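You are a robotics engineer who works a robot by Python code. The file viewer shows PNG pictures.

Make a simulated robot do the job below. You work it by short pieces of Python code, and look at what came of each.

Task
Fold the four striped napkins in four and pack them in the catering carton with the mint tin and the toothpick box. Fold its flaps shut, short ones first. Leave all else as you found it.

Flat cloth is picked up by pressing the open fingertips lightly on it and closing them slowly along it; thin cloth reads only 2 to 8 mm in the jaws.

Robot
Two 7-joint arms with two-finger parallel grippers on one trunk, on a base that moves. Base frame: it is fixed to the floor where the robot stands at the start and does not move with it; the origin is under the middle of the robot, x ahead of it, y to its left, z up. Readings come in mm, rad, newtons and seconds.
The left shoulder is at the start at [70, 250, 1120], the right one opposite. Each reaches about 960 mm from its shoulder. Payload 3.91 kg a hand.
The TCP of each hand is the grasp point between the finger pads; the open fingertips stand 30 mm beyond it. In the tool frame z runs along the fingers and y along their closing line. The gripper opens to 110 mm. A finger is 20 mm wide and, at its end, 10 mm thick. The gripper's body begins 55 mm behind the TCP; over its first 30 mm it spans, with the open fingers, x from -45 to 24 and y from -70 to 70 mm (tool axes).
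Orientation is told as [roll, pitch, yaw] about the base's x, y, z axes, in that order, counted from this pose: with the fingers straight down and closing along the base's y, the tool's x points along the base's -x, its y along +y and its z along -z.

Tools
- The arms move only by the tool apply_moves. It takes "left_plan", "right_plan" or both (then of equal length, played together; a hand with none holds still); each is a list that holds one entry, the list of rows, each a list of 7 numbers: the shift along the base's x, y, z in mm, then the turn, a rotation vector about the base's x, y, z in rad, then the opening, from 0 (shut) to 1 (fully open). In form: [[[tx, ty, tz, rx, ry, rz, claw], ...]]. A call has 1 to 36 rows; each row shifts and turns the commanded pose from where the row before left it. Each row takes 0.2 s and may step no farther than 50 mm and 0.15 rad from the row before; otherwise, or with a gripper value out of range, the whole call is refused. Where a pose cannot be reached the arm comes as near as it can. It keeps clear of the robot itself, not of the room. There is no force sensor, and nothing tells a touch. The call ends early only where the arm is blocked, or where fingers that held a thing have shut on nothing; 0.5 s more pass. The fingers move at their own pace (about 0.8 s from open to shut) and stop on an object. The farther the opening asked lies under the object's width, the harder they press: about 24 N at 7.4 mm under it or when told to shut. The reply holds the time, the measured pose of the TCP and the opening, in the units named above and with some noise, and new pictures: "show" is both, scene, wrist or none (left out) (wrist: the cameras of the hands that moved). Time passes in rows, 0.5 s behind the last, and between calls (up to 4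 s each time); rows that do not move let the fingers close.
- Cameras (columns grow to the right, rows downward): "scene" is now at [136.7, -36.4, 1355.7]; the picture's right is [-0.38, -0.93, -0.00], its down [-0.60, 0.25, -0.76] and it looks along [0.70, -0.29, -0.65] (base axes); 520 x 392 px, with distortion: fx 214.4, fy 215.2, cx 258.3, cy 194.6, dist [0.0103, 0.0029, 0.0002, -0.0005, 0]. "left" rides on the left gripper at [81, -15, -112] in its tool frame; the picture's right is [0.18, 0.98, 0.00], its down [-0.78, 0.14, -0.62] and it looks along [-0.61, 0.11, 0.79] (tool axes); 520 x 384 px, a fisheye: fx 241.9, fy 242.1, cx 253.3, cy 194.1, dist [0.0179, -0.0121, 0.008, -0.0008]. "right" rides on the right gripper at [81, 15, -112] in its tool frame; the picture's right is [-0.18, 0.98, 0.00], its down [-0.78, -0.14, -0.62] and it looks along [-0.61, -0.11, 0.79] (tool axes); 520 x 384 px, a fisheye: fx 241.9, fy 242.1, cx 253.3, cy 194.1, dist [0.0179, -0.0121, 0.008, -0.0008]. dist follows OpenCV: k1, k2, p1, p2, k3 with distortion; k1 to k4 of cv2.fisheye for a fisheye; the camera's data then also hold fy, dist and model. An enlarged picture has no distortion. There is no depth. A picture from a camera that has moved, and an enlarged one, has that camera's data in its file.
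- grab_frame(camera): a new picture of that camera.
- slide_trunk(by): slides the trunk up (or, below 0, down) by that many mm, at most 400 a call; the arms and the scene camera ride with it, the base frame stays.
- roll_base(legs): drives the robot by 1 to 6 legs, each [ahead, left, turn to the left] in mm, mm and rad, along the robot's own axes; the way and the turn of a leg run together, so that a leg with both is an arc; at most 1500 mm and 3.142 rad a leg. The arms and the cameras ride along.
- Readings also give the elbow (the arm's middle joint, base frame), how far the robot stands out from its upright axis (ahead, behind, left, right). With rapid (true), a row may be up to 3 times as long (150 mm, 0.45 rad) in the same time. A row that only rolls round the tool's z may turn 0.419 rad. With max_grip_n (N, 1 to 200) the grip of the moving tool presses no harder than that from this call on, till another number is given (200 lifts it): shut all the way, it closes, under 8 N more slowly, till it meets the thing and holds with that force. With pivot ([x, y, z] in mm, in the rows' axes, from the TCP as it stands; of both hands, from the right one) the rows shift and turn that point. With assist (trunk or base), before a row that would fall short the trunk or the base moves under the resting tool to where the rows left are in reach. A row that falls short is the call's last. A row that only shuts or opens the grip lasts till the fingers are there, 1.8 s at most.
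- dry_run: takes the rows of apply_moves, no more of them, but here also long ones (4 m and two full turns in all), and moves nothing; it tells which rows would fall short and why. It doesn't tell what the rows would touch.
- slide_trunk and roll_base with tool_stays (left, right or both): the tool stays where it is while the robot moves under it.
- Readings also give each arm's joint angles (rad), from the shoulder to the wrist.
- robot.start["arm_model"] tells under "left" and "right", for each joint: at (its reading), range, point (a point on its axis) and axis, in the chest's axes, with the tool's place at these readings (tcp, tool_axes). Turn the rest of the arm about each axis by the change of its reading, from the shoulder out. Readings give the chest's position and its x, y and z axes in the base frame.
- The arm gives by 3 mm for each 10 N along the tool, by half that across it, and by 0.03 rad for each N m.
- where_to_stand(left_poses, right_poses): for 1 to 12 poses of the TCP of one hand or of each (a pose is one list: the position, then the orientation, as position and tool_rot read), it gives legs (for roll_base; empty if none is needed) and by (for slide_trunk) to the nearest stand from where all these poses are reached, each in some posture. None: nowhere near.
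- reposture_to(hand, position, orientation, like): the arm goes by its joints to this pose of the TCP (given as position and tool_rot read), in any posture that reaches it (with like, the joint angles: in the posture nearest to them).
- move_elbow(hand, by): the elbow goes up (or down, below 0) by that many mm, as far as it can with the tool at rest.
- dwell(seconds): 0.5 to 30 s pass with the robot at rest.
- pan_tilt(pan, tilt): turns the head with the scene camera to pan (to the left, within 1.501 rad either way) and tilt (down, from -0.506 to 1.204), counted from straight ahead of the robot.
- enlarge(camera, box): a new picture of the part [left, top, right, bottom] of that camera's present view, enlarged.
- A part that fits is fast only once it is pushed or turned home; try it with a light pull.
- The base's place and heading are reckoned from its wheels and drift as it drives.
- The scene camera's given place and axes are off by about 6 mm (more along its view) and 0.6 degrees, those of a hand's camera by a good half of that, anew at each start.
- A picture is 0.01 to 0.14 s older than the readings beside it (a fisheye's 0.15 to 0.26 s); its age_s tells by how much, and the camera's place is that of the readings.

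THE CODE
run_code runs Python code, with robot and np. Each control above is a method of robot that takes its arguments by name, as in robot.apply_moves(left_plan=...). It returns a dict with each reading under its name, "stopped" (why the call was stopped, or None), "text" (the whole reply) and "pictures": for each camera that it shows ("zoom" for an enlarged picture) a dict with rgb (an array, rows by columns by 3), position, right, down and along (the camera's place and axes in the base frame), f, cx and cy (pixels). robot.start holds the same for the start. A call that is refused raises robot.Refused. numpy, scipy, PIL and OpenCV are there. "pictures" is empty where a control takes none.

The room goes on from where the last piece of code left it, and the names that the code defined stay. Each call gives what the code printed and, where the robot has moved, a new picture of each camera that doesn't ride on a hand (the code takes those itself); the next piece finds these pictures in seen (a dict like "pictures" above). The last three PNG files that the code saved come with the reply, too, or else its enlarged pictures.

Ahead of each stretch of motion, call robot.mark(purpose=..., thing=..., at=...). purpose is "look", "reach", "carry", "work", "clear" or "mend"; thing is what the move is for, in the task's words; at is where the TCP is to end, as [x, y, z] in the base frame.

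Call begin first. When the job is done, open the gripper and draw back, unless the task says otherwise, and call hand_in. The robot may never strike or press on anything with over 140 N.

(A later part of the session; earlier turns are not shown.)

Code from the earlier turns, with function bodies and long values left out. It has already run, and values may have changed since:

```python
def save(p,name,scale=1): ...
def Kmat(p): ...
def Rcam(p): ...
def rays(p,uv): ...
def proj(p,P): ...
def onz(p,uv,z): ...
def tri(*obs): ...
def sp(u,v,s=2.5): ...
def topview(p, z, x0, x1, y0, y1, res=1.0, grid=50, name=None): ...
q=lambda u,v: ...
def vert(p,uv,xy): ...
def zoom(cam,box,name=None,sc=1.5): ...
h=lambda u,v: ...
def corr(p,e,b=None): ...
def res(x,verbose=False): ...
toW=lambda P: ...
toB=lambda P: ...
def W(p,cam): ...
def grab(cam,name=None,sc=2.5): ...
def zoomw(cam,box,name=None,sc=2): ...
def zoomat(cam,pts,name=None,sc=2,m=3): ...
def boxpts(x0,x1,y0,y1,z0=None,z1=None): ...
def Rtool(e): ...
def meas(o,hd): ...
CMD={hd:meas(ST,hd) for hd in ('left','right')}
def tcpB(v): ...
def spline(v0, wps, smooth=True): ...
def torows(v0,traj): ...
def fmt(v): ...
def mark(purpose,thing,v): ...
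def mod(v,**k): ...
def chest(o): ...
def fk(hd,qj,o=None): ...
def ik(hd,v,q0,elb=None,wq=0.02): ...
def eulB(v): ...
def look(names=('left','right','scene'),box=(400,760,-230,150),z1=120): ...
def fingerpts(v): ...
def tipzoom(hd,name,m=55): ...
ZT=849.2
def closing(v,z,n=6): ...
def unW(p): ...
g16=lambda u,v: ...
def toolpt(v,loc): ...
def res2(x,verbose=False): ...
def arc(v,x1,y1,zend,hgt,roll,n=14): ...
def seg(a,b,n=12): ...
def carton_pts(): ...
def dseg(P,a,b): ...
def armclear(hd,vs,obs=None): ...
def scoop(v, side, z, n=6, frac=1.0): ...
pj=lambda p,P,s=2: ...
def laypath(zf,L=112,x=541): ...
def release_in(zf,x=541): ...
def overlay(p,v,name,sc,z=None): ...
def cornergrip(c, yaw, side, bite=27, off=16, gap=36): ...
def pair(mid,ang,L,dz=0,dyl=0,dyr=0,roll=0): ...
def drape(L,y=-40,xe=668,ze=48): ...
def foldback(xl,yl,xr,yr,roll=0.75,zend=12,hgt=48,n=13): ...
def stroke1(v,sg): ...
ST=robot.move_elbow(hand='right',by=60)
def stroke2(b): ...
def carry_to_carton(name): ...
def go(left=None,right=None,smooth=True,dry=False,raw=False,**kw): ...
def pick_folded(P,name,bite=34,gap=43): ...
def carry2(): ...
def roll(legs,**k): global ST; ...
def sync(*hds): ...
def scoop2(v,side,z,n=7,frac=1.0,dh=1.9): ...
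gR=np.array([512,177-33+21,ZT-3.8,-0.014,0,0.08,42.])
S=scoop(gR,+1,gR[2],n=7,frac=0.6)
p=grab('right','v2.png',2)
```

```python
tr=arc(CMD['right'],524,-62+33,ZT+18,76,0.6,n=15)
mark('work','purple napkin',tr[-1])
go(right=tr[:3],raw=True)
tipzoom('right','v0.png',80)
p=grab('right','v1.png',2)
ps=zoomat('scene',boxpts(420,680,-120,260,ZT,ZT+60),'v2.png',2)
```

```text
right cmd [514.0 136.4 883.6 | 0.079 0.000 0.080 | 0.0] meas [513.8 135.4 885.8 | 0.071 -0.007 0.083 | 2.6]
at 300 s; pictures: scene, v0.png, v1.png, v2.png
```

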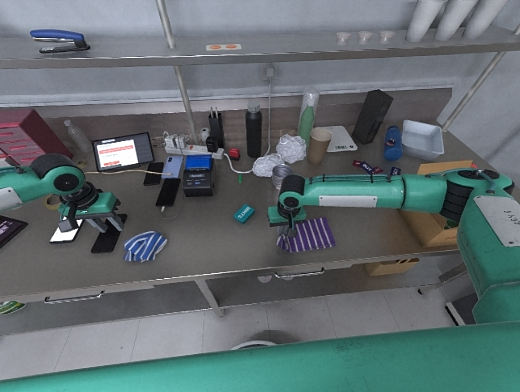

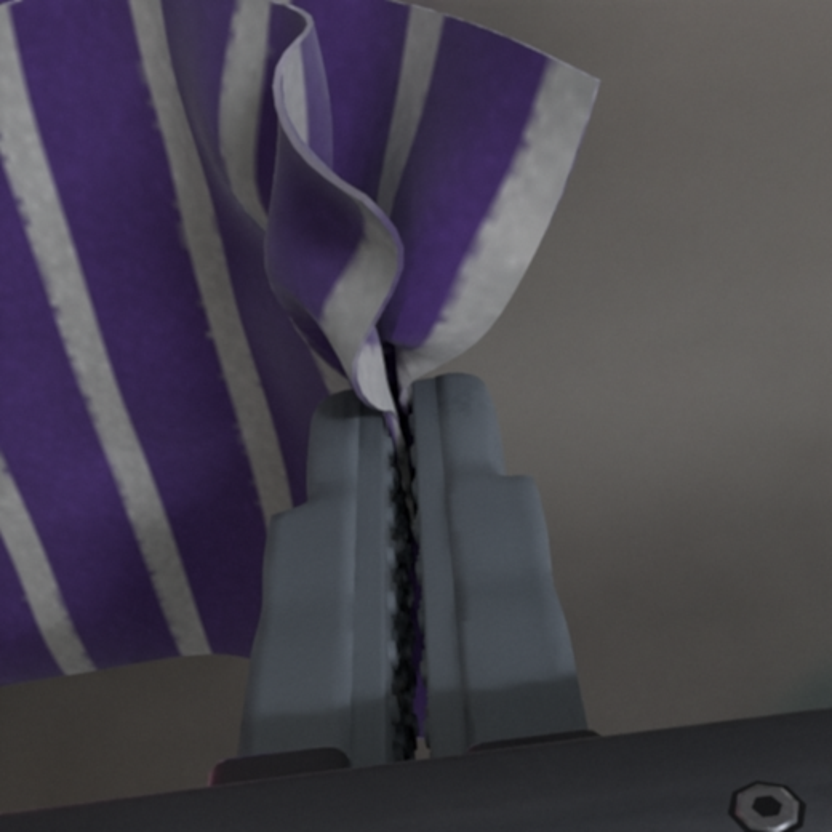

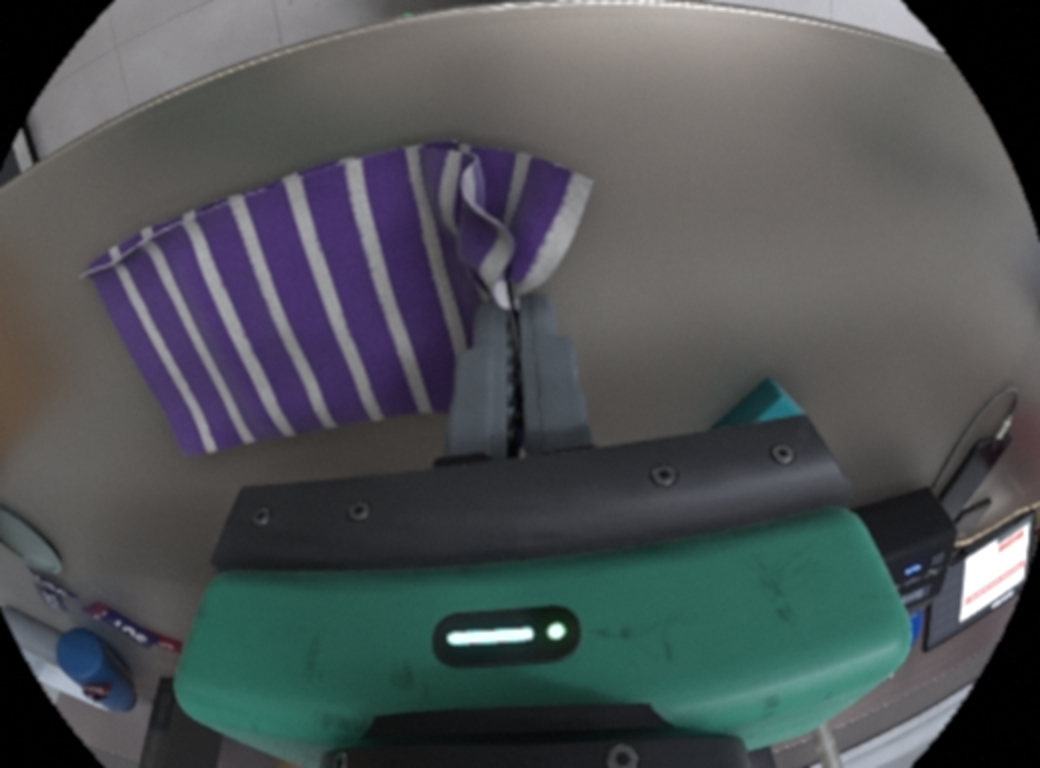

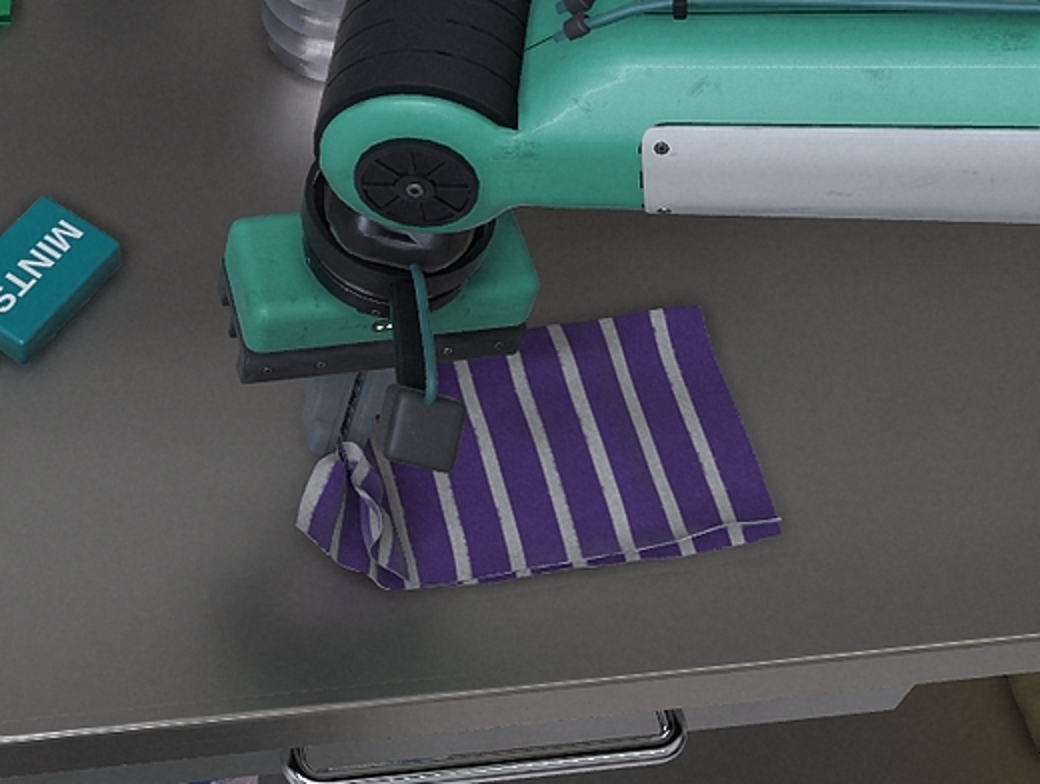

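```python
print(onz(ps,[h(700,306),h(781,535),h(740,420)],ZT+2))
print(onz(p,[h(82,275),h(186,453),h(132,360)],ZT+2))
tr2=arc(S[-1],526,-54+33,ZT+18,76,0.6,n=15)
print(np.round(tr2[2:5],1), np.round(tr[2:5],1))
go(right=tr2[3:9],raw=True)
tipzoom('right','v0.png',80)
p=grab('right','v1.png',2)
ps=zoomat('scene',boxpts(420,680,-120,260,ZT,ZT+60),'v2.png',2)
```

```text
[[588.3 -57.6 851.2]
 [467.3 -56.7 851.2]
 [525.1 -57.  851.2]]
[[469.5 -64.6 851.2]
 [586.6 -60.1 851.2]
 [520.6 -59.1 851.2]]
[[514.1 137.2 883.6   0.1   0.    0.1   0. ]
 [515.  126.1 898.9   0.1   0.    0.1   0. ]
 [516.  111.8 912.8   0.2   0.    0.1   0. ]] [[514.  136.4 883.6   0.1   0.    0.1   0. ]
 [514.7 124.8 898.9   0.1   0.    0.1   0. ]
 [515.6 109.9 912.8   0.2   0.    0.1   0. ]]
right cmd [521.6 37.8 929.3 | 0.369 0.000 0.080 | 0.0] meas [522.0 36.7 931.4 | 0.357 -0.005 0.083 | 2.6]
at 302 s; pictures: scene, v0.png, v1.png, v2.png
```

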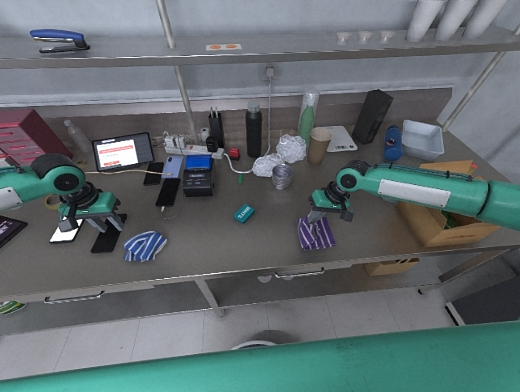

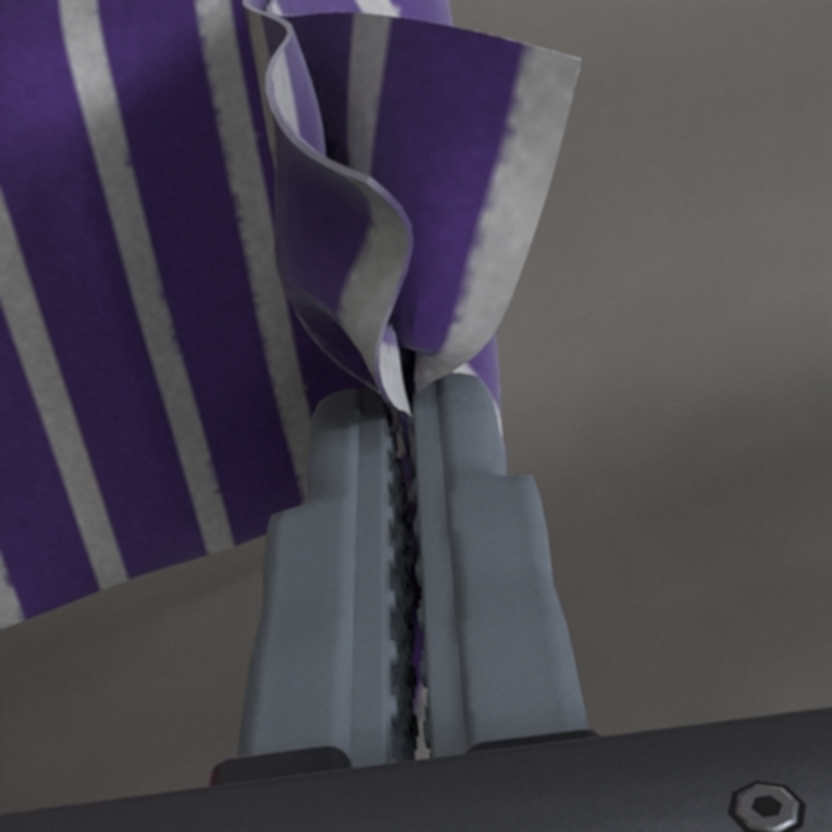

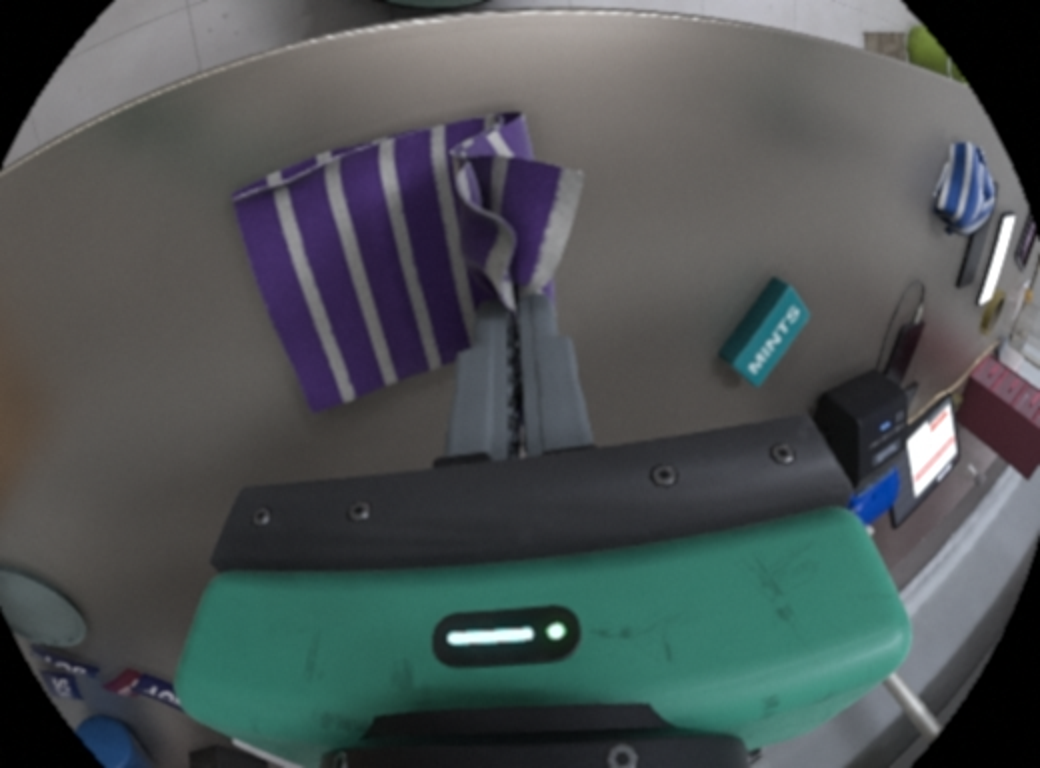

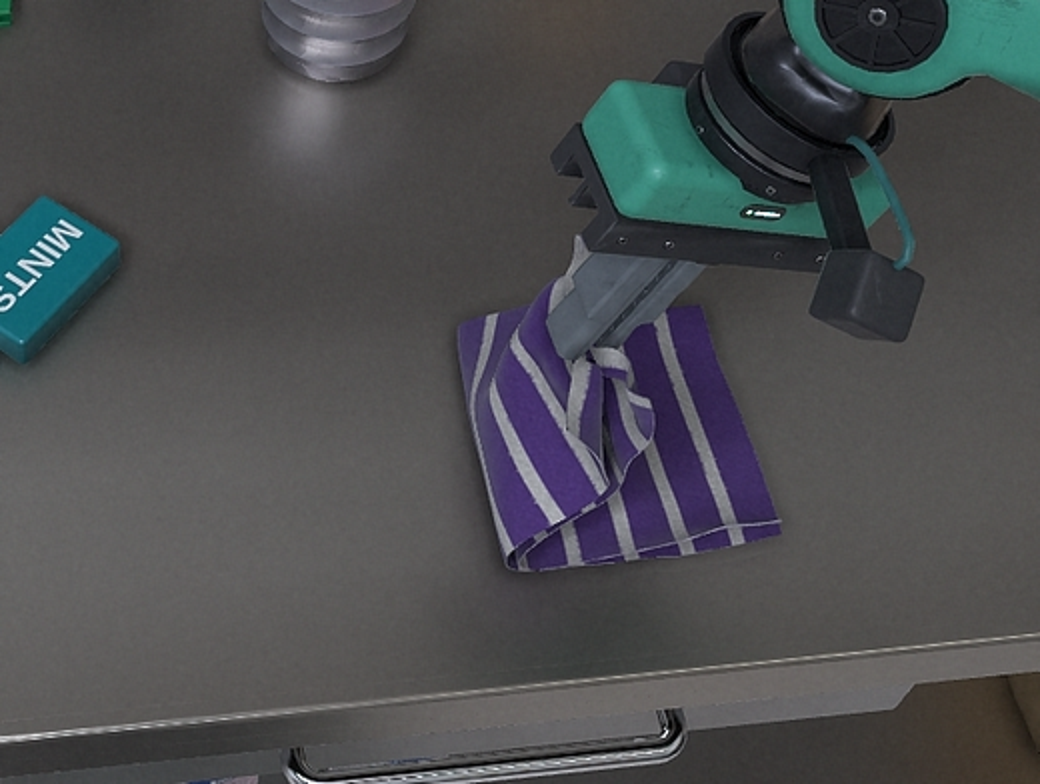

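```python
tr3=tr2[9:].copy(); tr3[:,1]+=np.linspace(-0.5,-3,len(tr3))
go(right=tr3,raw=True)
tipzoom('right','v0.png',80)
p=grab('right','v1.png',2)
ps=zoomat('scene',boxpts(420,680,-120,260,ZT,ZT+60),'v2.png',2)
```

```text
right cmd [526.0 -24.0 867.2 | 0.600 0.000 0.080 | 0.0] meas [525.8 -25.1 868.3 | 0.590 -0.005 0.078 | 2.6]
at 304 s; pictures: scene, v0.png, v1.png, v2.png
```

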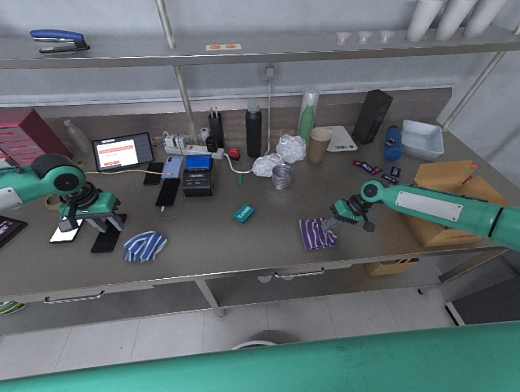

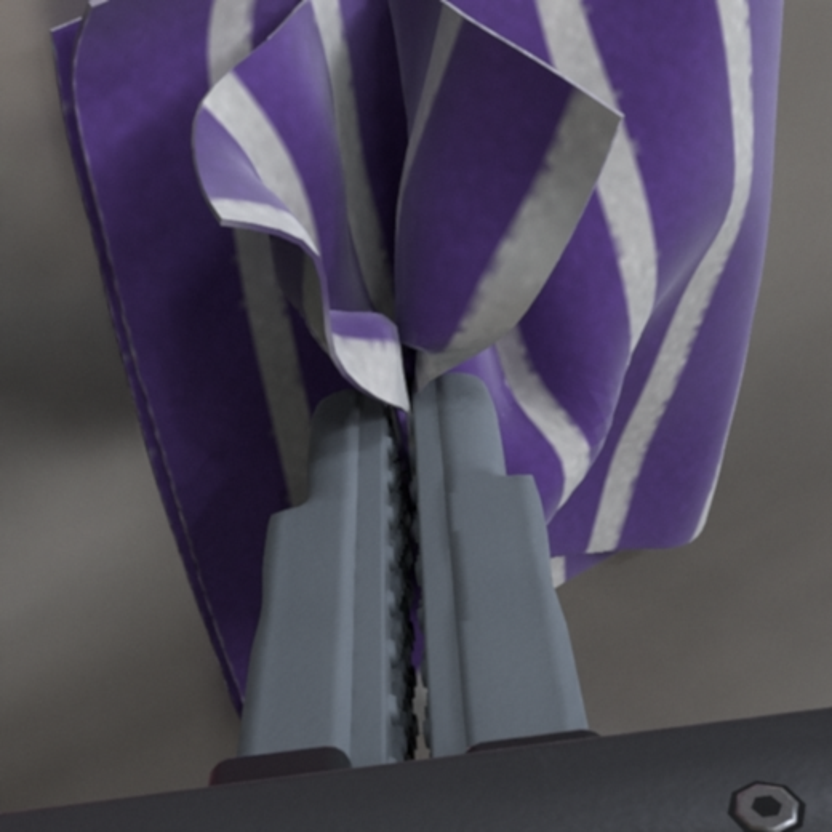

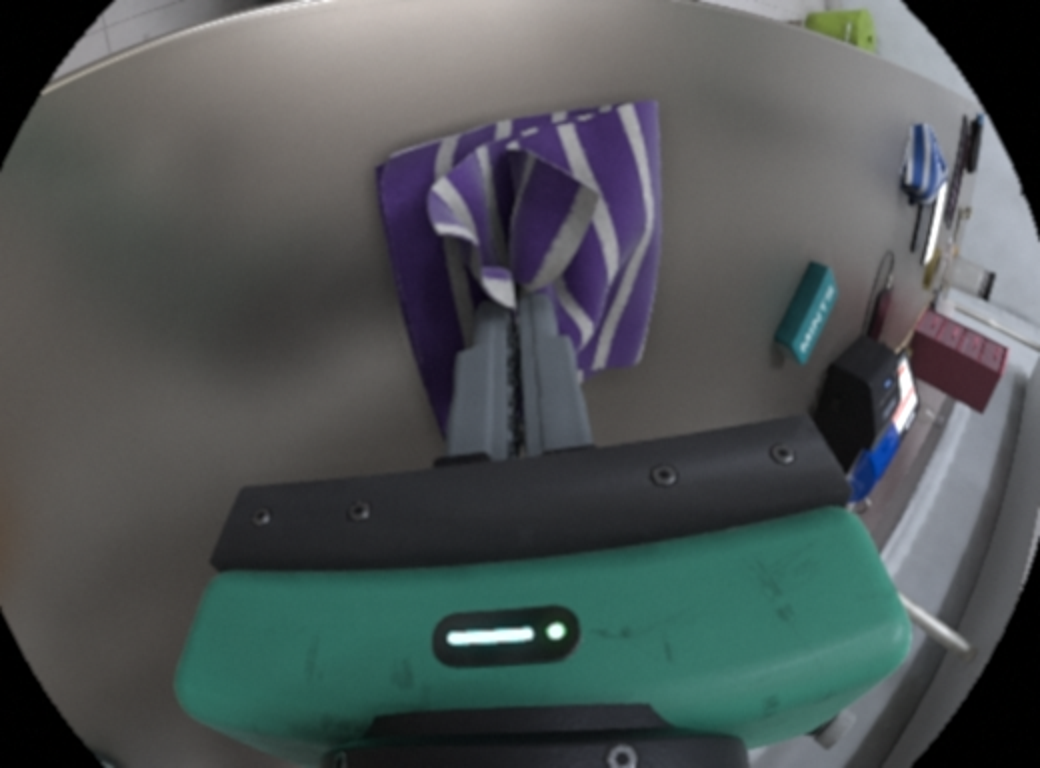

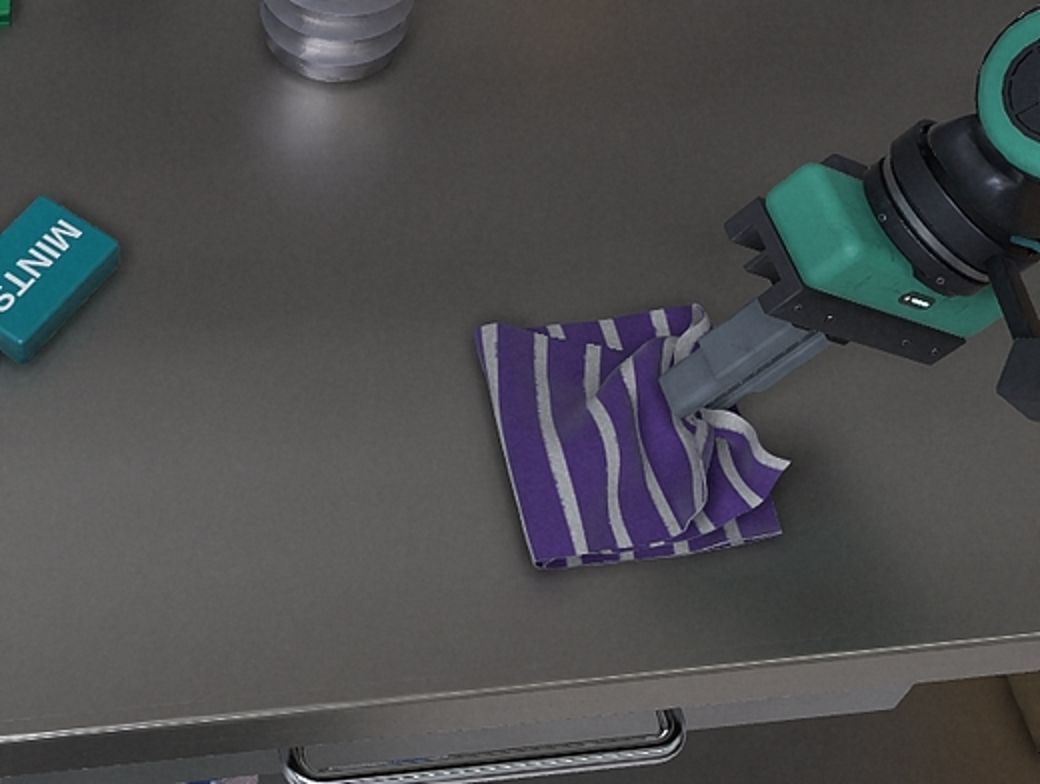

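```python
b=CMD['right'].copy()
W_=stroke2(b)
mark('work','purple napkin',W_[-1][1])
go(right=W_)
p=grab('right','v1.png',2)
ps=zoomat('scene',boxpts(420,680,-120,260,ZT,ZT+60),'v2.png',2)
```

```text
right cmd [526.0 -84.0 899.2 | 0.000 0.000 0.080 | 34.0] meas [525.8 -84.4 900.9 | -0.004 -0.007 0.081 | 34.2]
at 307 s; pictures: scene, v1.png, v2.png
```

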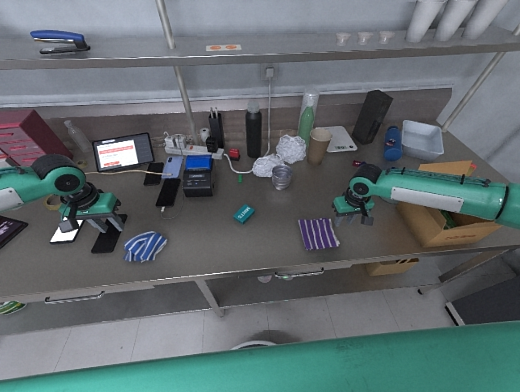

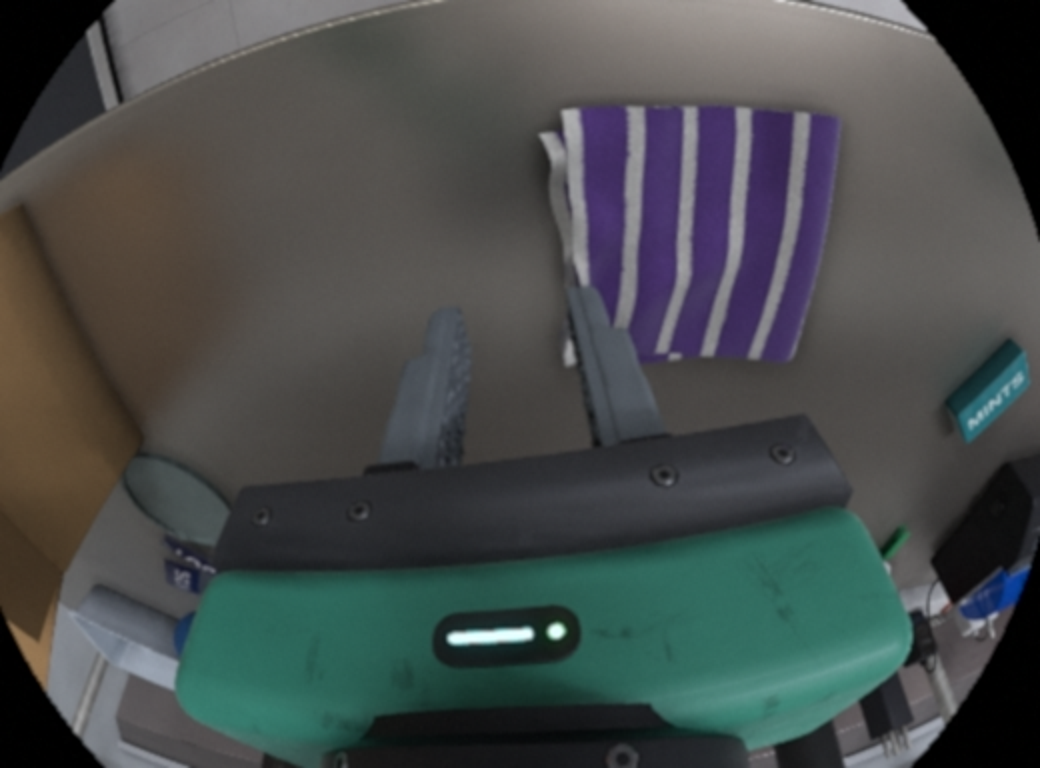

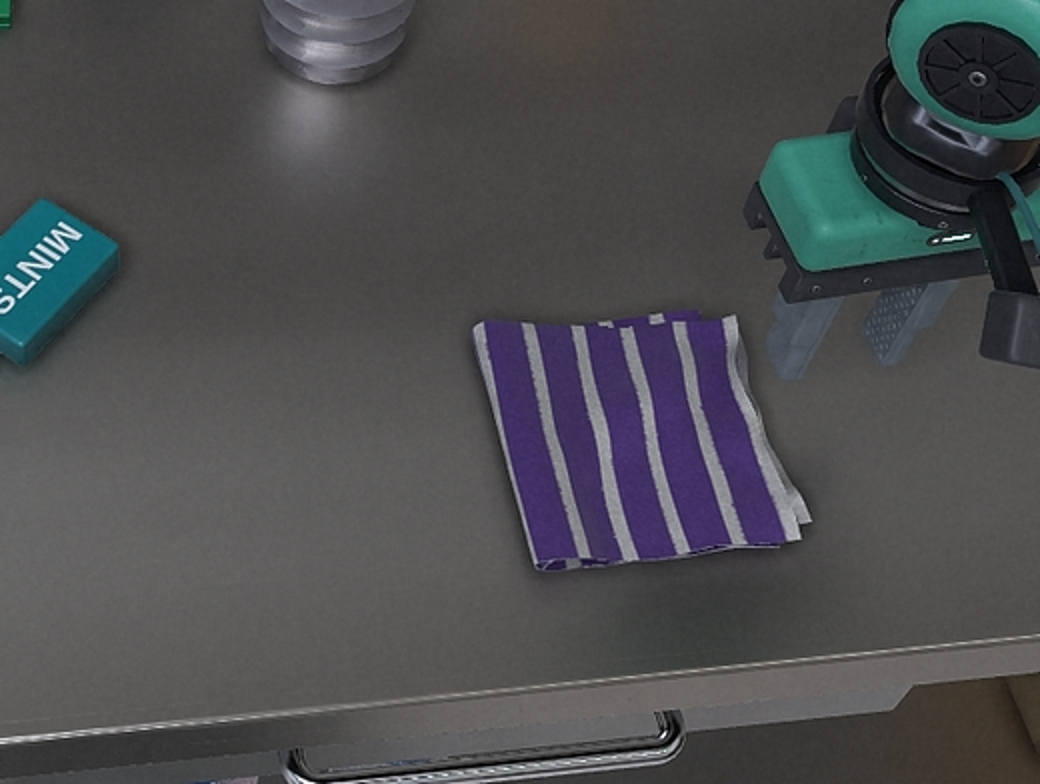

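```python
P1=onz(ps,[h(473,328),h(503,445),h(535,570)],ZT+4); print(P1)
P2=onz(p,[h(793,360),h(825,235),h(839,116)],ZT+4); print(P2)
print(onz(ps,[h(737,316),h(801,540),h(812,521),h(700,312),h(780,546)],ZT+3))
print(onz(p,[h(566,366),h(561,110),h(539,133)],ZT+3))
```

```text
[[585.5  53.6 853.2]
 [522.   53.7 853.2]
 [460.7  53.7 853.2]]
[[588.   60.9 853.2]
 [515.7  62.4 853.2]
 [458.8  60.6 853.2]]
[[581.1 -74.1 852.2]
 [464.1 -65.2 852.2]
 [472.5 -73.1 852.2]
 [585.  -57.1 852.2]
 [462.2 -55.2 852.2]]
[[581.6 -64.8 852.2]
 [461.7 -61.4 852.2]
 [470.2 -70.4 852.2]]
at 307 s; pictures: none, as the robot has not moved
```

```python
def pick_folded(P,name,bite=34,gap=43,z=ZT-1,r=-0.045):
    ye=P[1,1]; xm=(P[0,0]+P[2,0])/2; yaw=np.arctan2(P[0,1]-P[2,1],P[0,0]-P[2,0])
    gR=np.array([xm,ye-bite+gap/2,z,r,0,yaw,gap])
    mark('reach',name,gR)
    go(right=[(5,mod(gR,z=ZT+40,dy=-22)),(2,mod(gR,z=ZT+14)),(2,gR)])
    tipzoom('right','v0.png',70)
    return gR
P=P2.copy(); P[:,1]-=1
gR=pick_folded(P,'purple napkin',z=ZT-2,r=-0.04)
p=grab('right','v1.png',2)
```

```text
right cmd [523.4 48.9 847.2 | -0.040 0.000 0.002 | 43.0] meas [523.6 49.0 850.1 | -0.046 -0.002 0.008 | 43.9]
at 309 s; pictures: scene, v0.png, v1.png
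```

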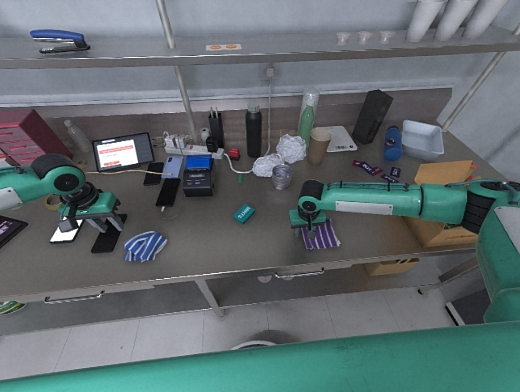

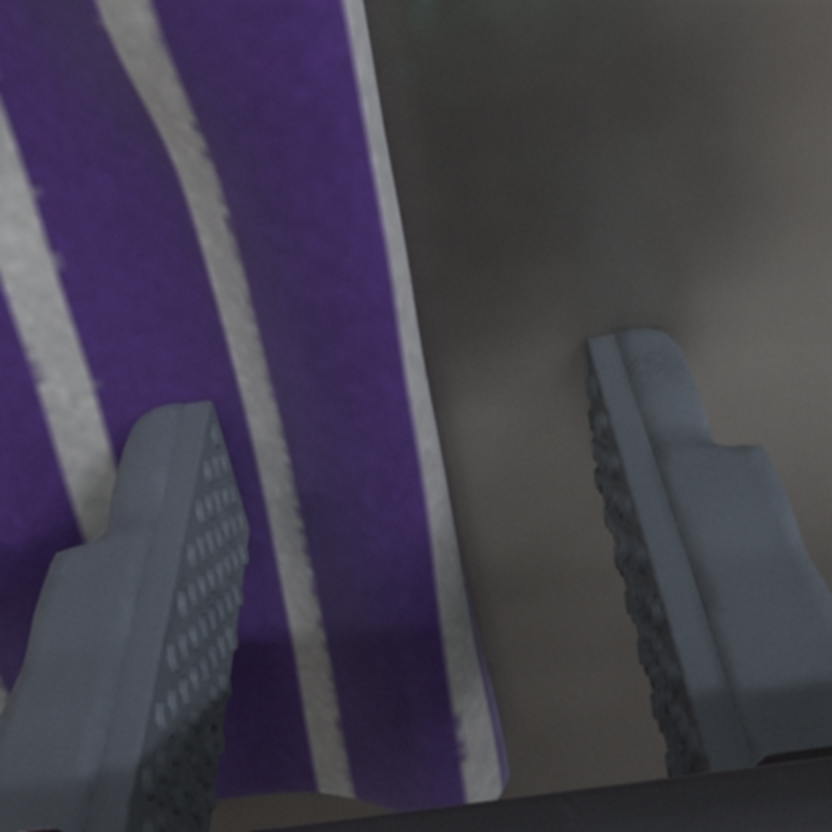

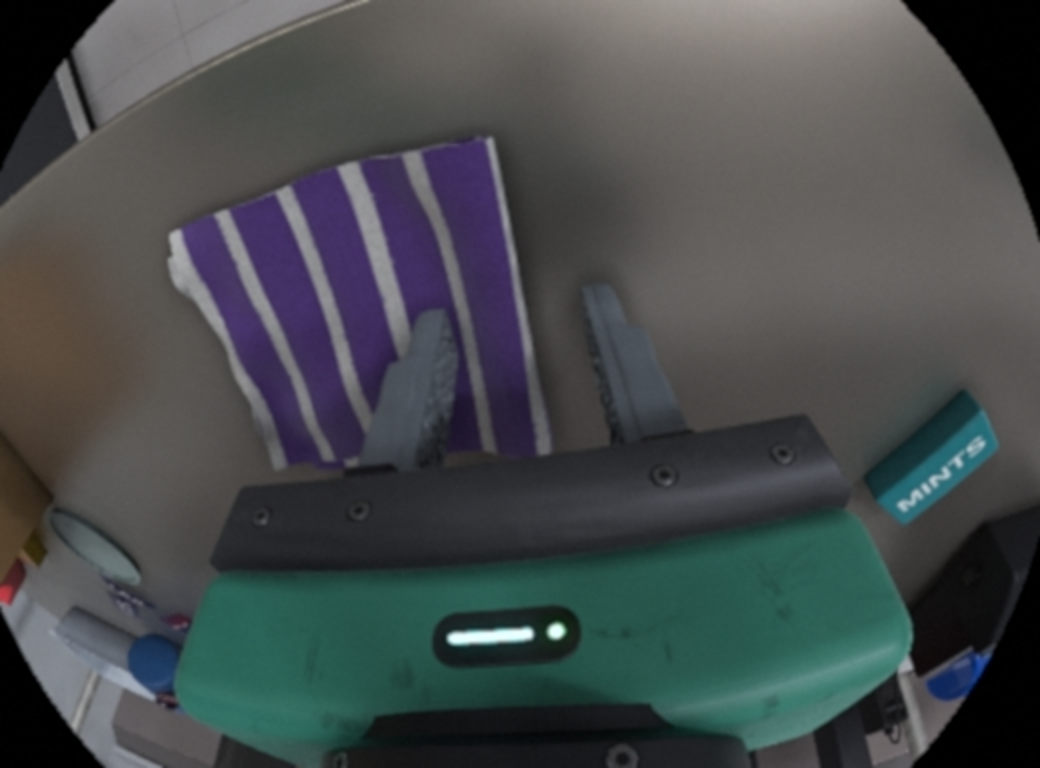

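```python
g2=mod(gR,dy=-9)
mark('reach','purple napkin',g2)
go(right=[(2,mod(gR,z=ZT+12,dy=-4)),(1,mod(g2,z=ZT+8)),(2,g2)])
tipzoom('right','v0.png',70)
go(right=scoop(g2,+1,g2[2],n=7),raw=True)
tipzoom('right','v1.png',70)
b=CMD['right'].copy()
mark('carry','purple napkin',[541,-428,884,0,0,0,0])
go(right=[(3,mod(b,dy=-8,z=ZT+52,r=0))])
p=grab('right','v2.png',2)
```

```text
right cmd [523.4 39.9 847.2 | -0.040 0.000 0.002 | 43.0] meas [523.9 40.6 850.3 | -0.046 -0.002 0.006 | 43.9]
right cmd [523.4 20.4 847.2 | -0.040 0.000 0.002 | 0.0] meas [523.9 21.9 850.4 | -0.046 -0.002 0.006 | 7.3]
right cmd [523.4 12.4 901.2 | 0.000 0.000 0.002 | 0.0] meas [523.7 12.6 903.4 | -0.005 -0.005 0.006 | 6.6]
at 313 s; pictures: scene, v0.png, v1.png, v2.png
```

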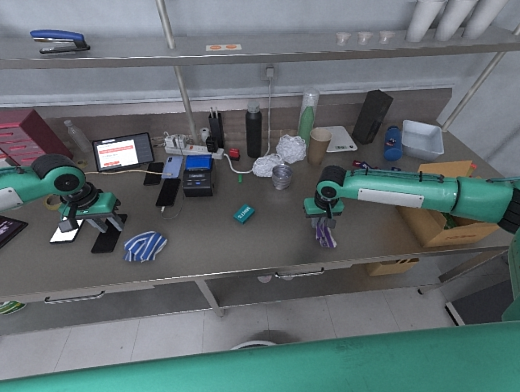

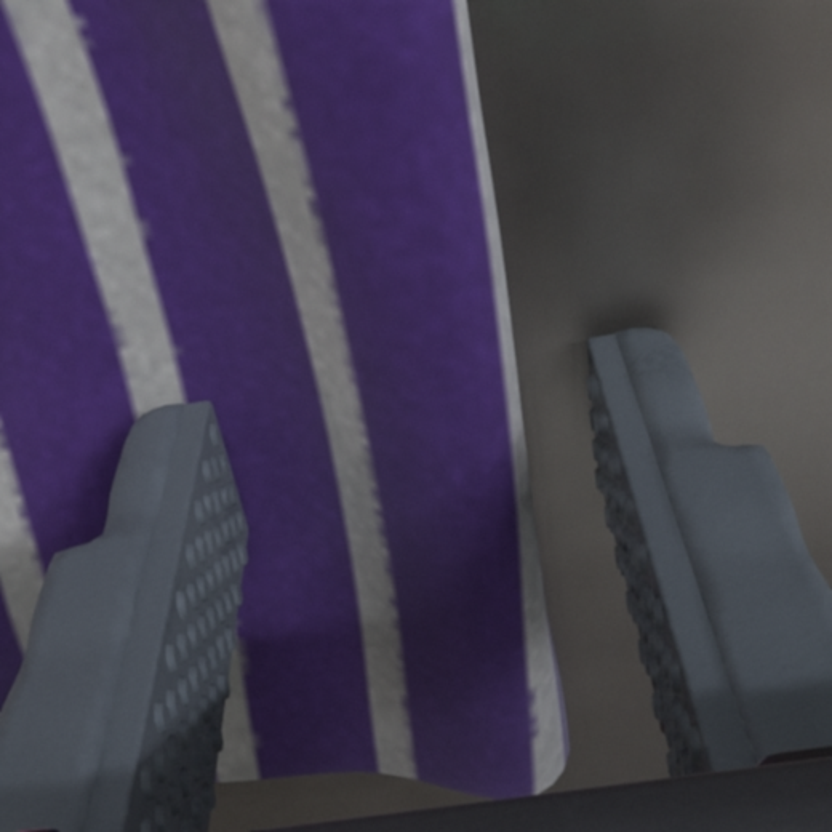

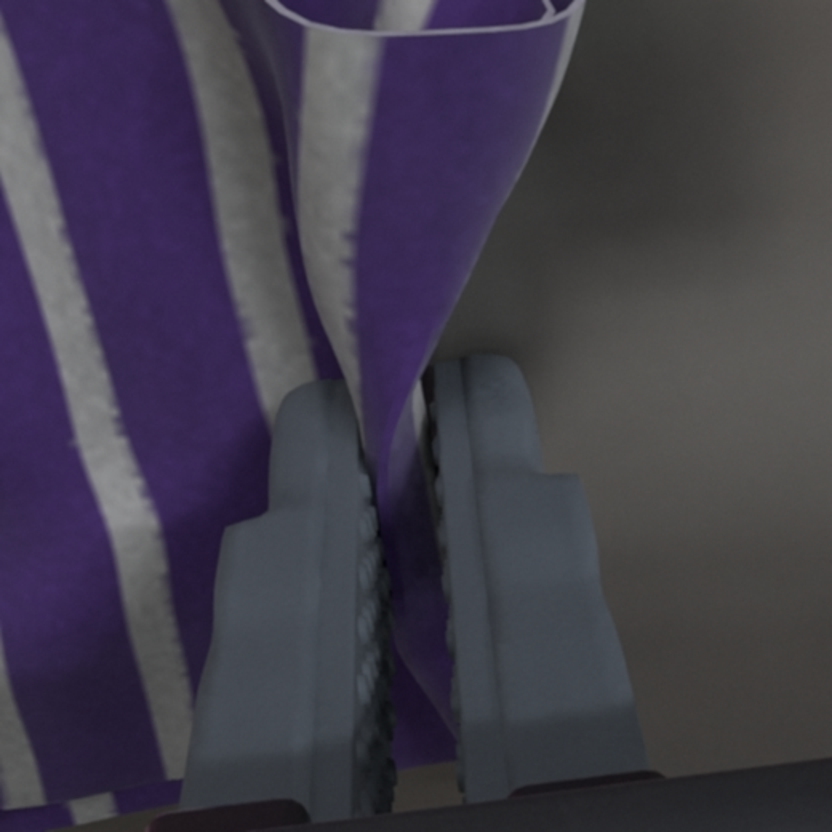

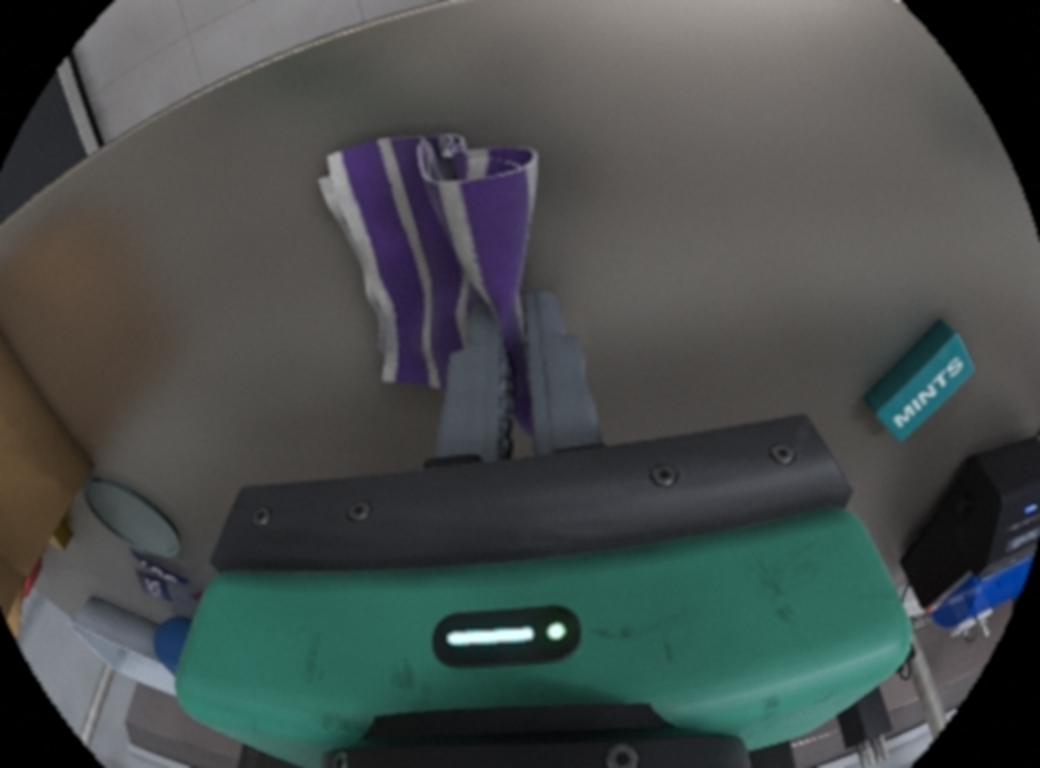

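```python
zoomw('right',[185,50,295,160],'v0.png',2)
ps=zoomat('scene',boxpts(440,620,-80,80,ZT,ZT+60),'v1.png',2)
print(fmt(meas(ST,'right')))
```

```text
[523.7 12.6 903.4 | -0.005 -0.005 0.006 | 6.6]
at 313 s; pictures: v0.png, v1.png
```

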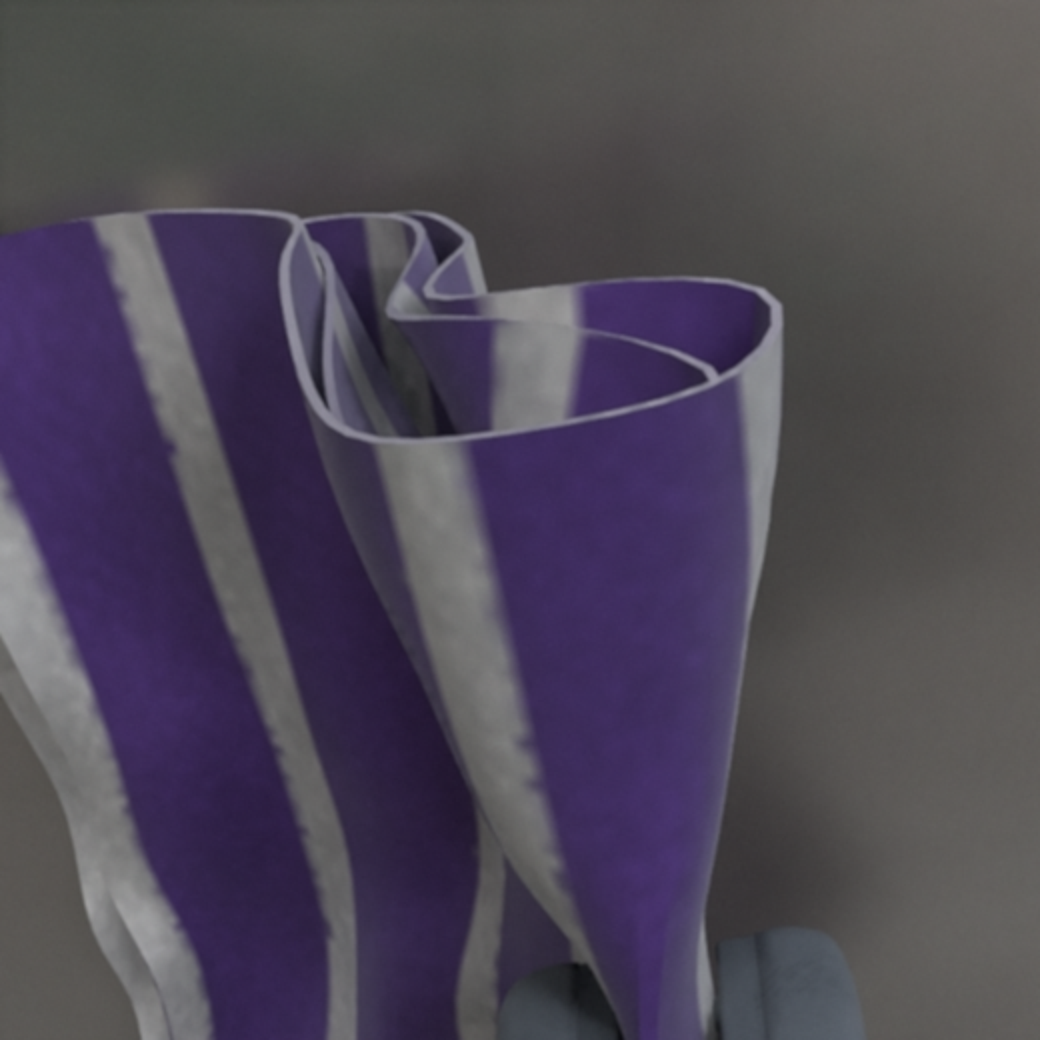

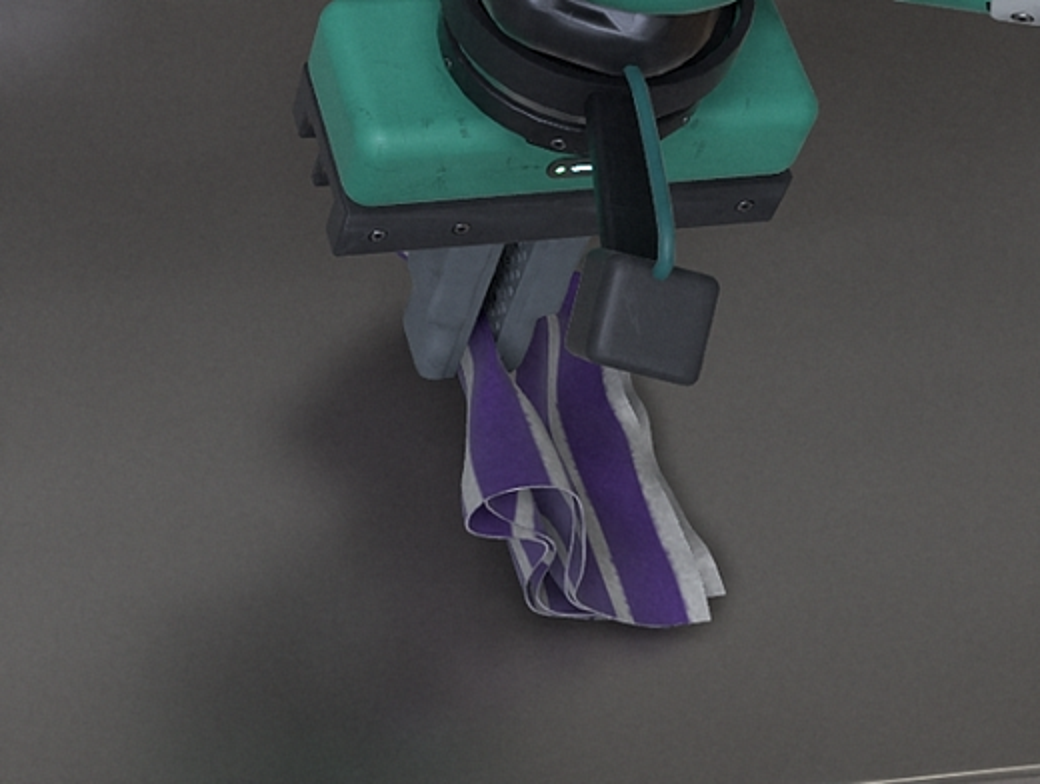

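```python
b=CMD['right']; dy=b[1]+77
C=[(3,mod(b,dy=-22,z=ZT+125,w=b[5]/2)),(4+int(dy//100),[524,-175+dy*0.6,1095,0,0,0,0]),(3+int(dy//100),[530,-290,1142,0,0,0,0]),(3,[536,-400,1138,0,0,0,0]),(4,[541,-492,1095,-0.08,0.02,0,0.])]
allw=C+laypath(870,108)+release_in(870)
print(armclear('right',spline(CMD['right'],allw,True)[::2]))
r=go(right=allw[:10],dry=True); print(r)
```

```text
[523.4 9.2 917.6 | 0.000 0.000 0.002 | 0.0] q [1.24, 0.9, -1.64, 1.88, 1.27, -1.32, 1.03] err 0.0 elbow [ 322. -287. 1234.] axis dist fore 211 upper 213 wrist 345
[523.4 -9.6 974.2 | 0.000 0.000 0.001 | 0.0] q [1.32, 0.96, -1.6, 1.94, 1.35, -1.4, 0.99] err 0.0 elbow [ 308. -304. 1261.] axis dist fore 232 upper 236 wrist 329
[523.6 -52.2 1037.8 | 0.000 0.000 0.000 | 0.0] q [1.41, 1.07, -1.54, 1.97, 1.46, -1.49, 0.9] err 0.0 elbow [ 278. -328. 1289.] axis dist fore 258 upper 270 wrist 304
[524.0 -121.4 1095.0 | 0.000 0.000 0.000 | 0.0] q [1.49, 1.2, -1.49, 1.93, 1.55, -1.59, 0.73] err 0.0 elbow [ 234. -352. 1310.] axis dist fore 283 upper 309 wrist 272
[527.6 -235.0 1134.3 | 0.000 0.000 0.000 | 0.0] q [1.54, 1.33, -1.45, 1.77, 1.58, -1.66, 0.43] err 0.0 elbow [ 184. -371. 1321.] axis dist fore 295 upper 347 wrist 231
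[532.1 -331.9 1141.5 | 0.000 0.000 0.000 | 0.0] q [1.55, 1.38, -1.45, 1.56, 1.57, -1.68, 0.17] err 0.0 elbow [ 166. -375. 1322.] axis dist fore 294 upper 360 wrist 211
[536.0 -400.0 1138.0 | 0.000 0.000 0.000 | 0.0] q [1.55, 1.38, -1.45, 1.37, 1.55, -1.67, -0.01] err 0.0 elbow [ 168. -375. 1322.] axis dist fore 292 upper 359 wrist 206
[539.3 -457.1 1122.0 | -0.031 0.008 0.000 | 0.0] q [1.54, 1.35, -1.47, 1.19, 1.51, -1.63, -0.16] err 0.0 elbow [ 179. -372. 1320.] axis dist fore 282 upper 349 wrist 194
[541.0 -492.0 1095.0 | -0.080 0.020 0.000 | 0.0] q [1.5, 1.32, -1.5, 1.09, 1.47, -1.57, -0.24] err 0.0 elbow [ 190. -369. 1315.] axis dist fore 263 upper 339 wrist 173
[541.0 -503.1 1059.8 | -0.122 0.029 0.000 | 0.0] q [1.45, 1.31, -1.52, 1.06, 1.45, -1.49, -0.24] err 0.0 elbow [ 194. -367. 1307.] axis dist fore 238 upper 330 wrist 147
[541.0 -510.4 1017.8 | -0.162 0.037 0.000 | 0.0] q [1.38, 1.29, -1.55, 1.04, 1.44, -1.4, -0.23] err 0.0 elbow [ 201. -365. 1297.] axis dist fore 206 upper 318 wrist 116
[541.0 -513.0 984.0 | -0.180 0.040 0.000 | 0.0] q [1.32, 1.26, -1.57, 1.01, 1.45, -1.33, -0.22] err 0.0 elbow [ 207. -362. 1287.] axis dist fore 180 upper 306 wrist 90
[541.0 -494.0 964.0 | -0.150 0.040 0.000 | 0.0] q [1.29, 1.26, -1.58, 1.04, 1.48, -1.3, -0.19] err 0.0 elbow [ 207. -361. 1282.] axis dist fore 166 upper 302 wrist 95
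[541.0 -468.0 936.0 | -0.080 0.040 0.000 | 0.0] q [1.24, 1.24, -1.58, 1.05, 1.55, -1.27, -0.18] err 0.0 elbow [ 211. -359. 1273.] axis dist fore 146 upper 294 wrist 88
[541.0 -445.0 912.0 | 0.020 0.040 0.000 | 0.0] q [1.19, 1.22, -1.56, 1.02, 1.66, -1.25, -0.22] err 0.0 elbow [ 216. -355. 1263.] axis dist fore 129 upper 282 wrist 76
[541.0 -432.0 889.3 | 0.079 0.040 0.000 | 0.0] q [1.14, 1.19, -1.55, 0.98, 1.73, -1.22, -0.26] err 0.0 elbow [ 223. -351. 1252.] axis dist fore 111 upper 270 wrist 69
[541.0 -426.0 883.4 | 0.114 0.040 0.000 | 11.0] q [1.12, 1.18, -1.54, 0.96, 1.77, -1.23, -0.28] err 0.0 elbow [ 225. -349. 1248.] axis dist fore 106 upper 266 wrist 69
[541.0 -417.0 882.6 | 0.187 0.040 0.000 | 22.7] q [1.11, 1.17, -1.52, 0.93, 1.84, -1.25, -0.33] err 0.0 elbow [ 227. -347. 1244.] axis dist fore 103 upper 261 wrist 69
[541.0 -402.0 882.0 | 0.310 0.040 0.000 | 24.0] q [1.07, 1.15, -1.48, 0.86, 1.96, -1.31, -0.41] err 0.0 elbow [ 232. -343. 1236.] axis dist fore 97 upper 252 wrist 69
[541.0 -402.0 920.0 | 0.280 0.040 0.000 | 26.0] q [1.14, 1.21, -1.48, 0.97, 1.9, -1.35, -0.33] err 0.0 elbow [ 218. -354. 1256.] axis dist fore 126 upper 276 wrist 78
[542.2 -408.8 982.7 | 0.195 0.028 0.000 | 29.2] q [1.25, 1.28, -1.47, 1.1, 1.77, -1.41, -0.22] err 0.0 elbow [ 198. -364. 1281.] axis dist fore 176 upper 308 wrist 105
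[544.3 -420.8 1049.5 | 0.086 0.007 0.000 | 32.4] q [1.36, 1.33, -1.44, 1.2, 1.64, -1.51, -0.14] err 0.0 elbow [ 183. -370. 1300.] axis dist fore 229 upper 332 wrist 135
None
right n 33 max step 47.5 0.051
every row is in reach
None
at 313 s; pictures: scene
```

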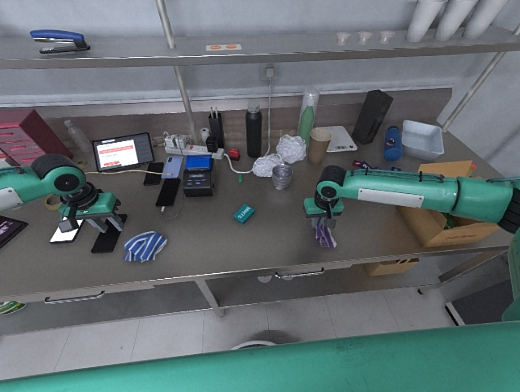

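```python
carry2()
p=grab('right','v0.png',2)
ps=zoomat('scene',boxpts(400,660,-580,-330,ZT+60,ZT+300),'v1.png',2)
armclear('right',[w for n,w in laypath(870,108)+release_in(870)])
```

```text
right cmd [541.0 -492.0 1095.0 | -0.080 0.020 0.000 | 0.0] meas [541.0 -492.5 1095.6 | -0.082 0.018 0.004 | 6.6]
[541.0 -513.0 984.0 | -0.180 0.040 0.000 | 0.0] q [1.31, 1.26, -1.56, 1.02, 1.44, -1.33, -0.21] err 0.0 elbow [ 207. -363. 1288.] axis dist fore 181 upper 307 wrist 90
[541.0 -494.0 964.0 | -0.150 0.040 0.000 | 0.0] q [1.28, 1.26, -1.56, 1.04, 1.47, -1.3, -0.18] err 0.0 elbow [ 207. -363. 1282.] axis dist fore 166 upper 303 wrist 95
[541.0 -468.0 936.0 | -0.080 0.040 0.000 | 0.0] q [1.22, 1.24, -1.56, 1.05, 1.54, -1.27, -0.18] err 0.0 elbow [ 210. -360. 1274.] axis dist fore 146 upper 294 wrist 88
[541.0 -445.0 912.0 | 0.020 0.040 0.000 | 0.0] q [1.17, 1.22, -1.54, 1.02, 1.65, -1.25, -0.22] err 0.0 elbow [ 216. -357. 1263.] axis dist fore 129 upper 283 wrist 76
[541.0 -428.0 884.0 | 0.100 0.040 0.000 | 0.0] q [1.11, 1.18, -1.53, 0.97, 1.74, -1.22, -0.27] err 0.0 elbow [ 224. -351. 1249.] axis dist fore 107 upper 267 wrist 69
[541.0 -424.0 883.0 | 0.130 0.040 0.000 | 22.0] q [1.11, 1.18, -1.52, 0.95, 1.77, -1.23, -0.29] err 0.0 elbow [ 225. -350. 1247.] axis dist fore 106 upper 265 wrist 69
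[541.0 -402.0 882.0 | 0.310 0.040 0.000 | 24.0] q [1.06, 1.15, -1.46, 0.86, 1.94, -1.31, -0.41] err 0.0 elbow [ 232. -344. 1236.] axis dist fore 97 upper 252 wrist 69
[541.0 -402.0 920.0 | 0.280 0.040 0.000 | 26.0] q [1.12, 1.21, -1.46, 0.97, 1.89, -1.34, -0.33] err 0.0 elbow [ 218. -355. 1256.] axis dist fore 126 upper 276 wrist 78
[545.0 -425.0 1070.0 | 0.050 0.000 0.000 | 34.0] q [1.36, 1.34, -1.39, 1.23, 1.58, -1.54, -0.12] err 0.0 elbow [ 180. -373. 1304.] axis dist fore 244 upper 337 wrist 149
at 318 s; pictures: scene, v0.png, v1.png
```

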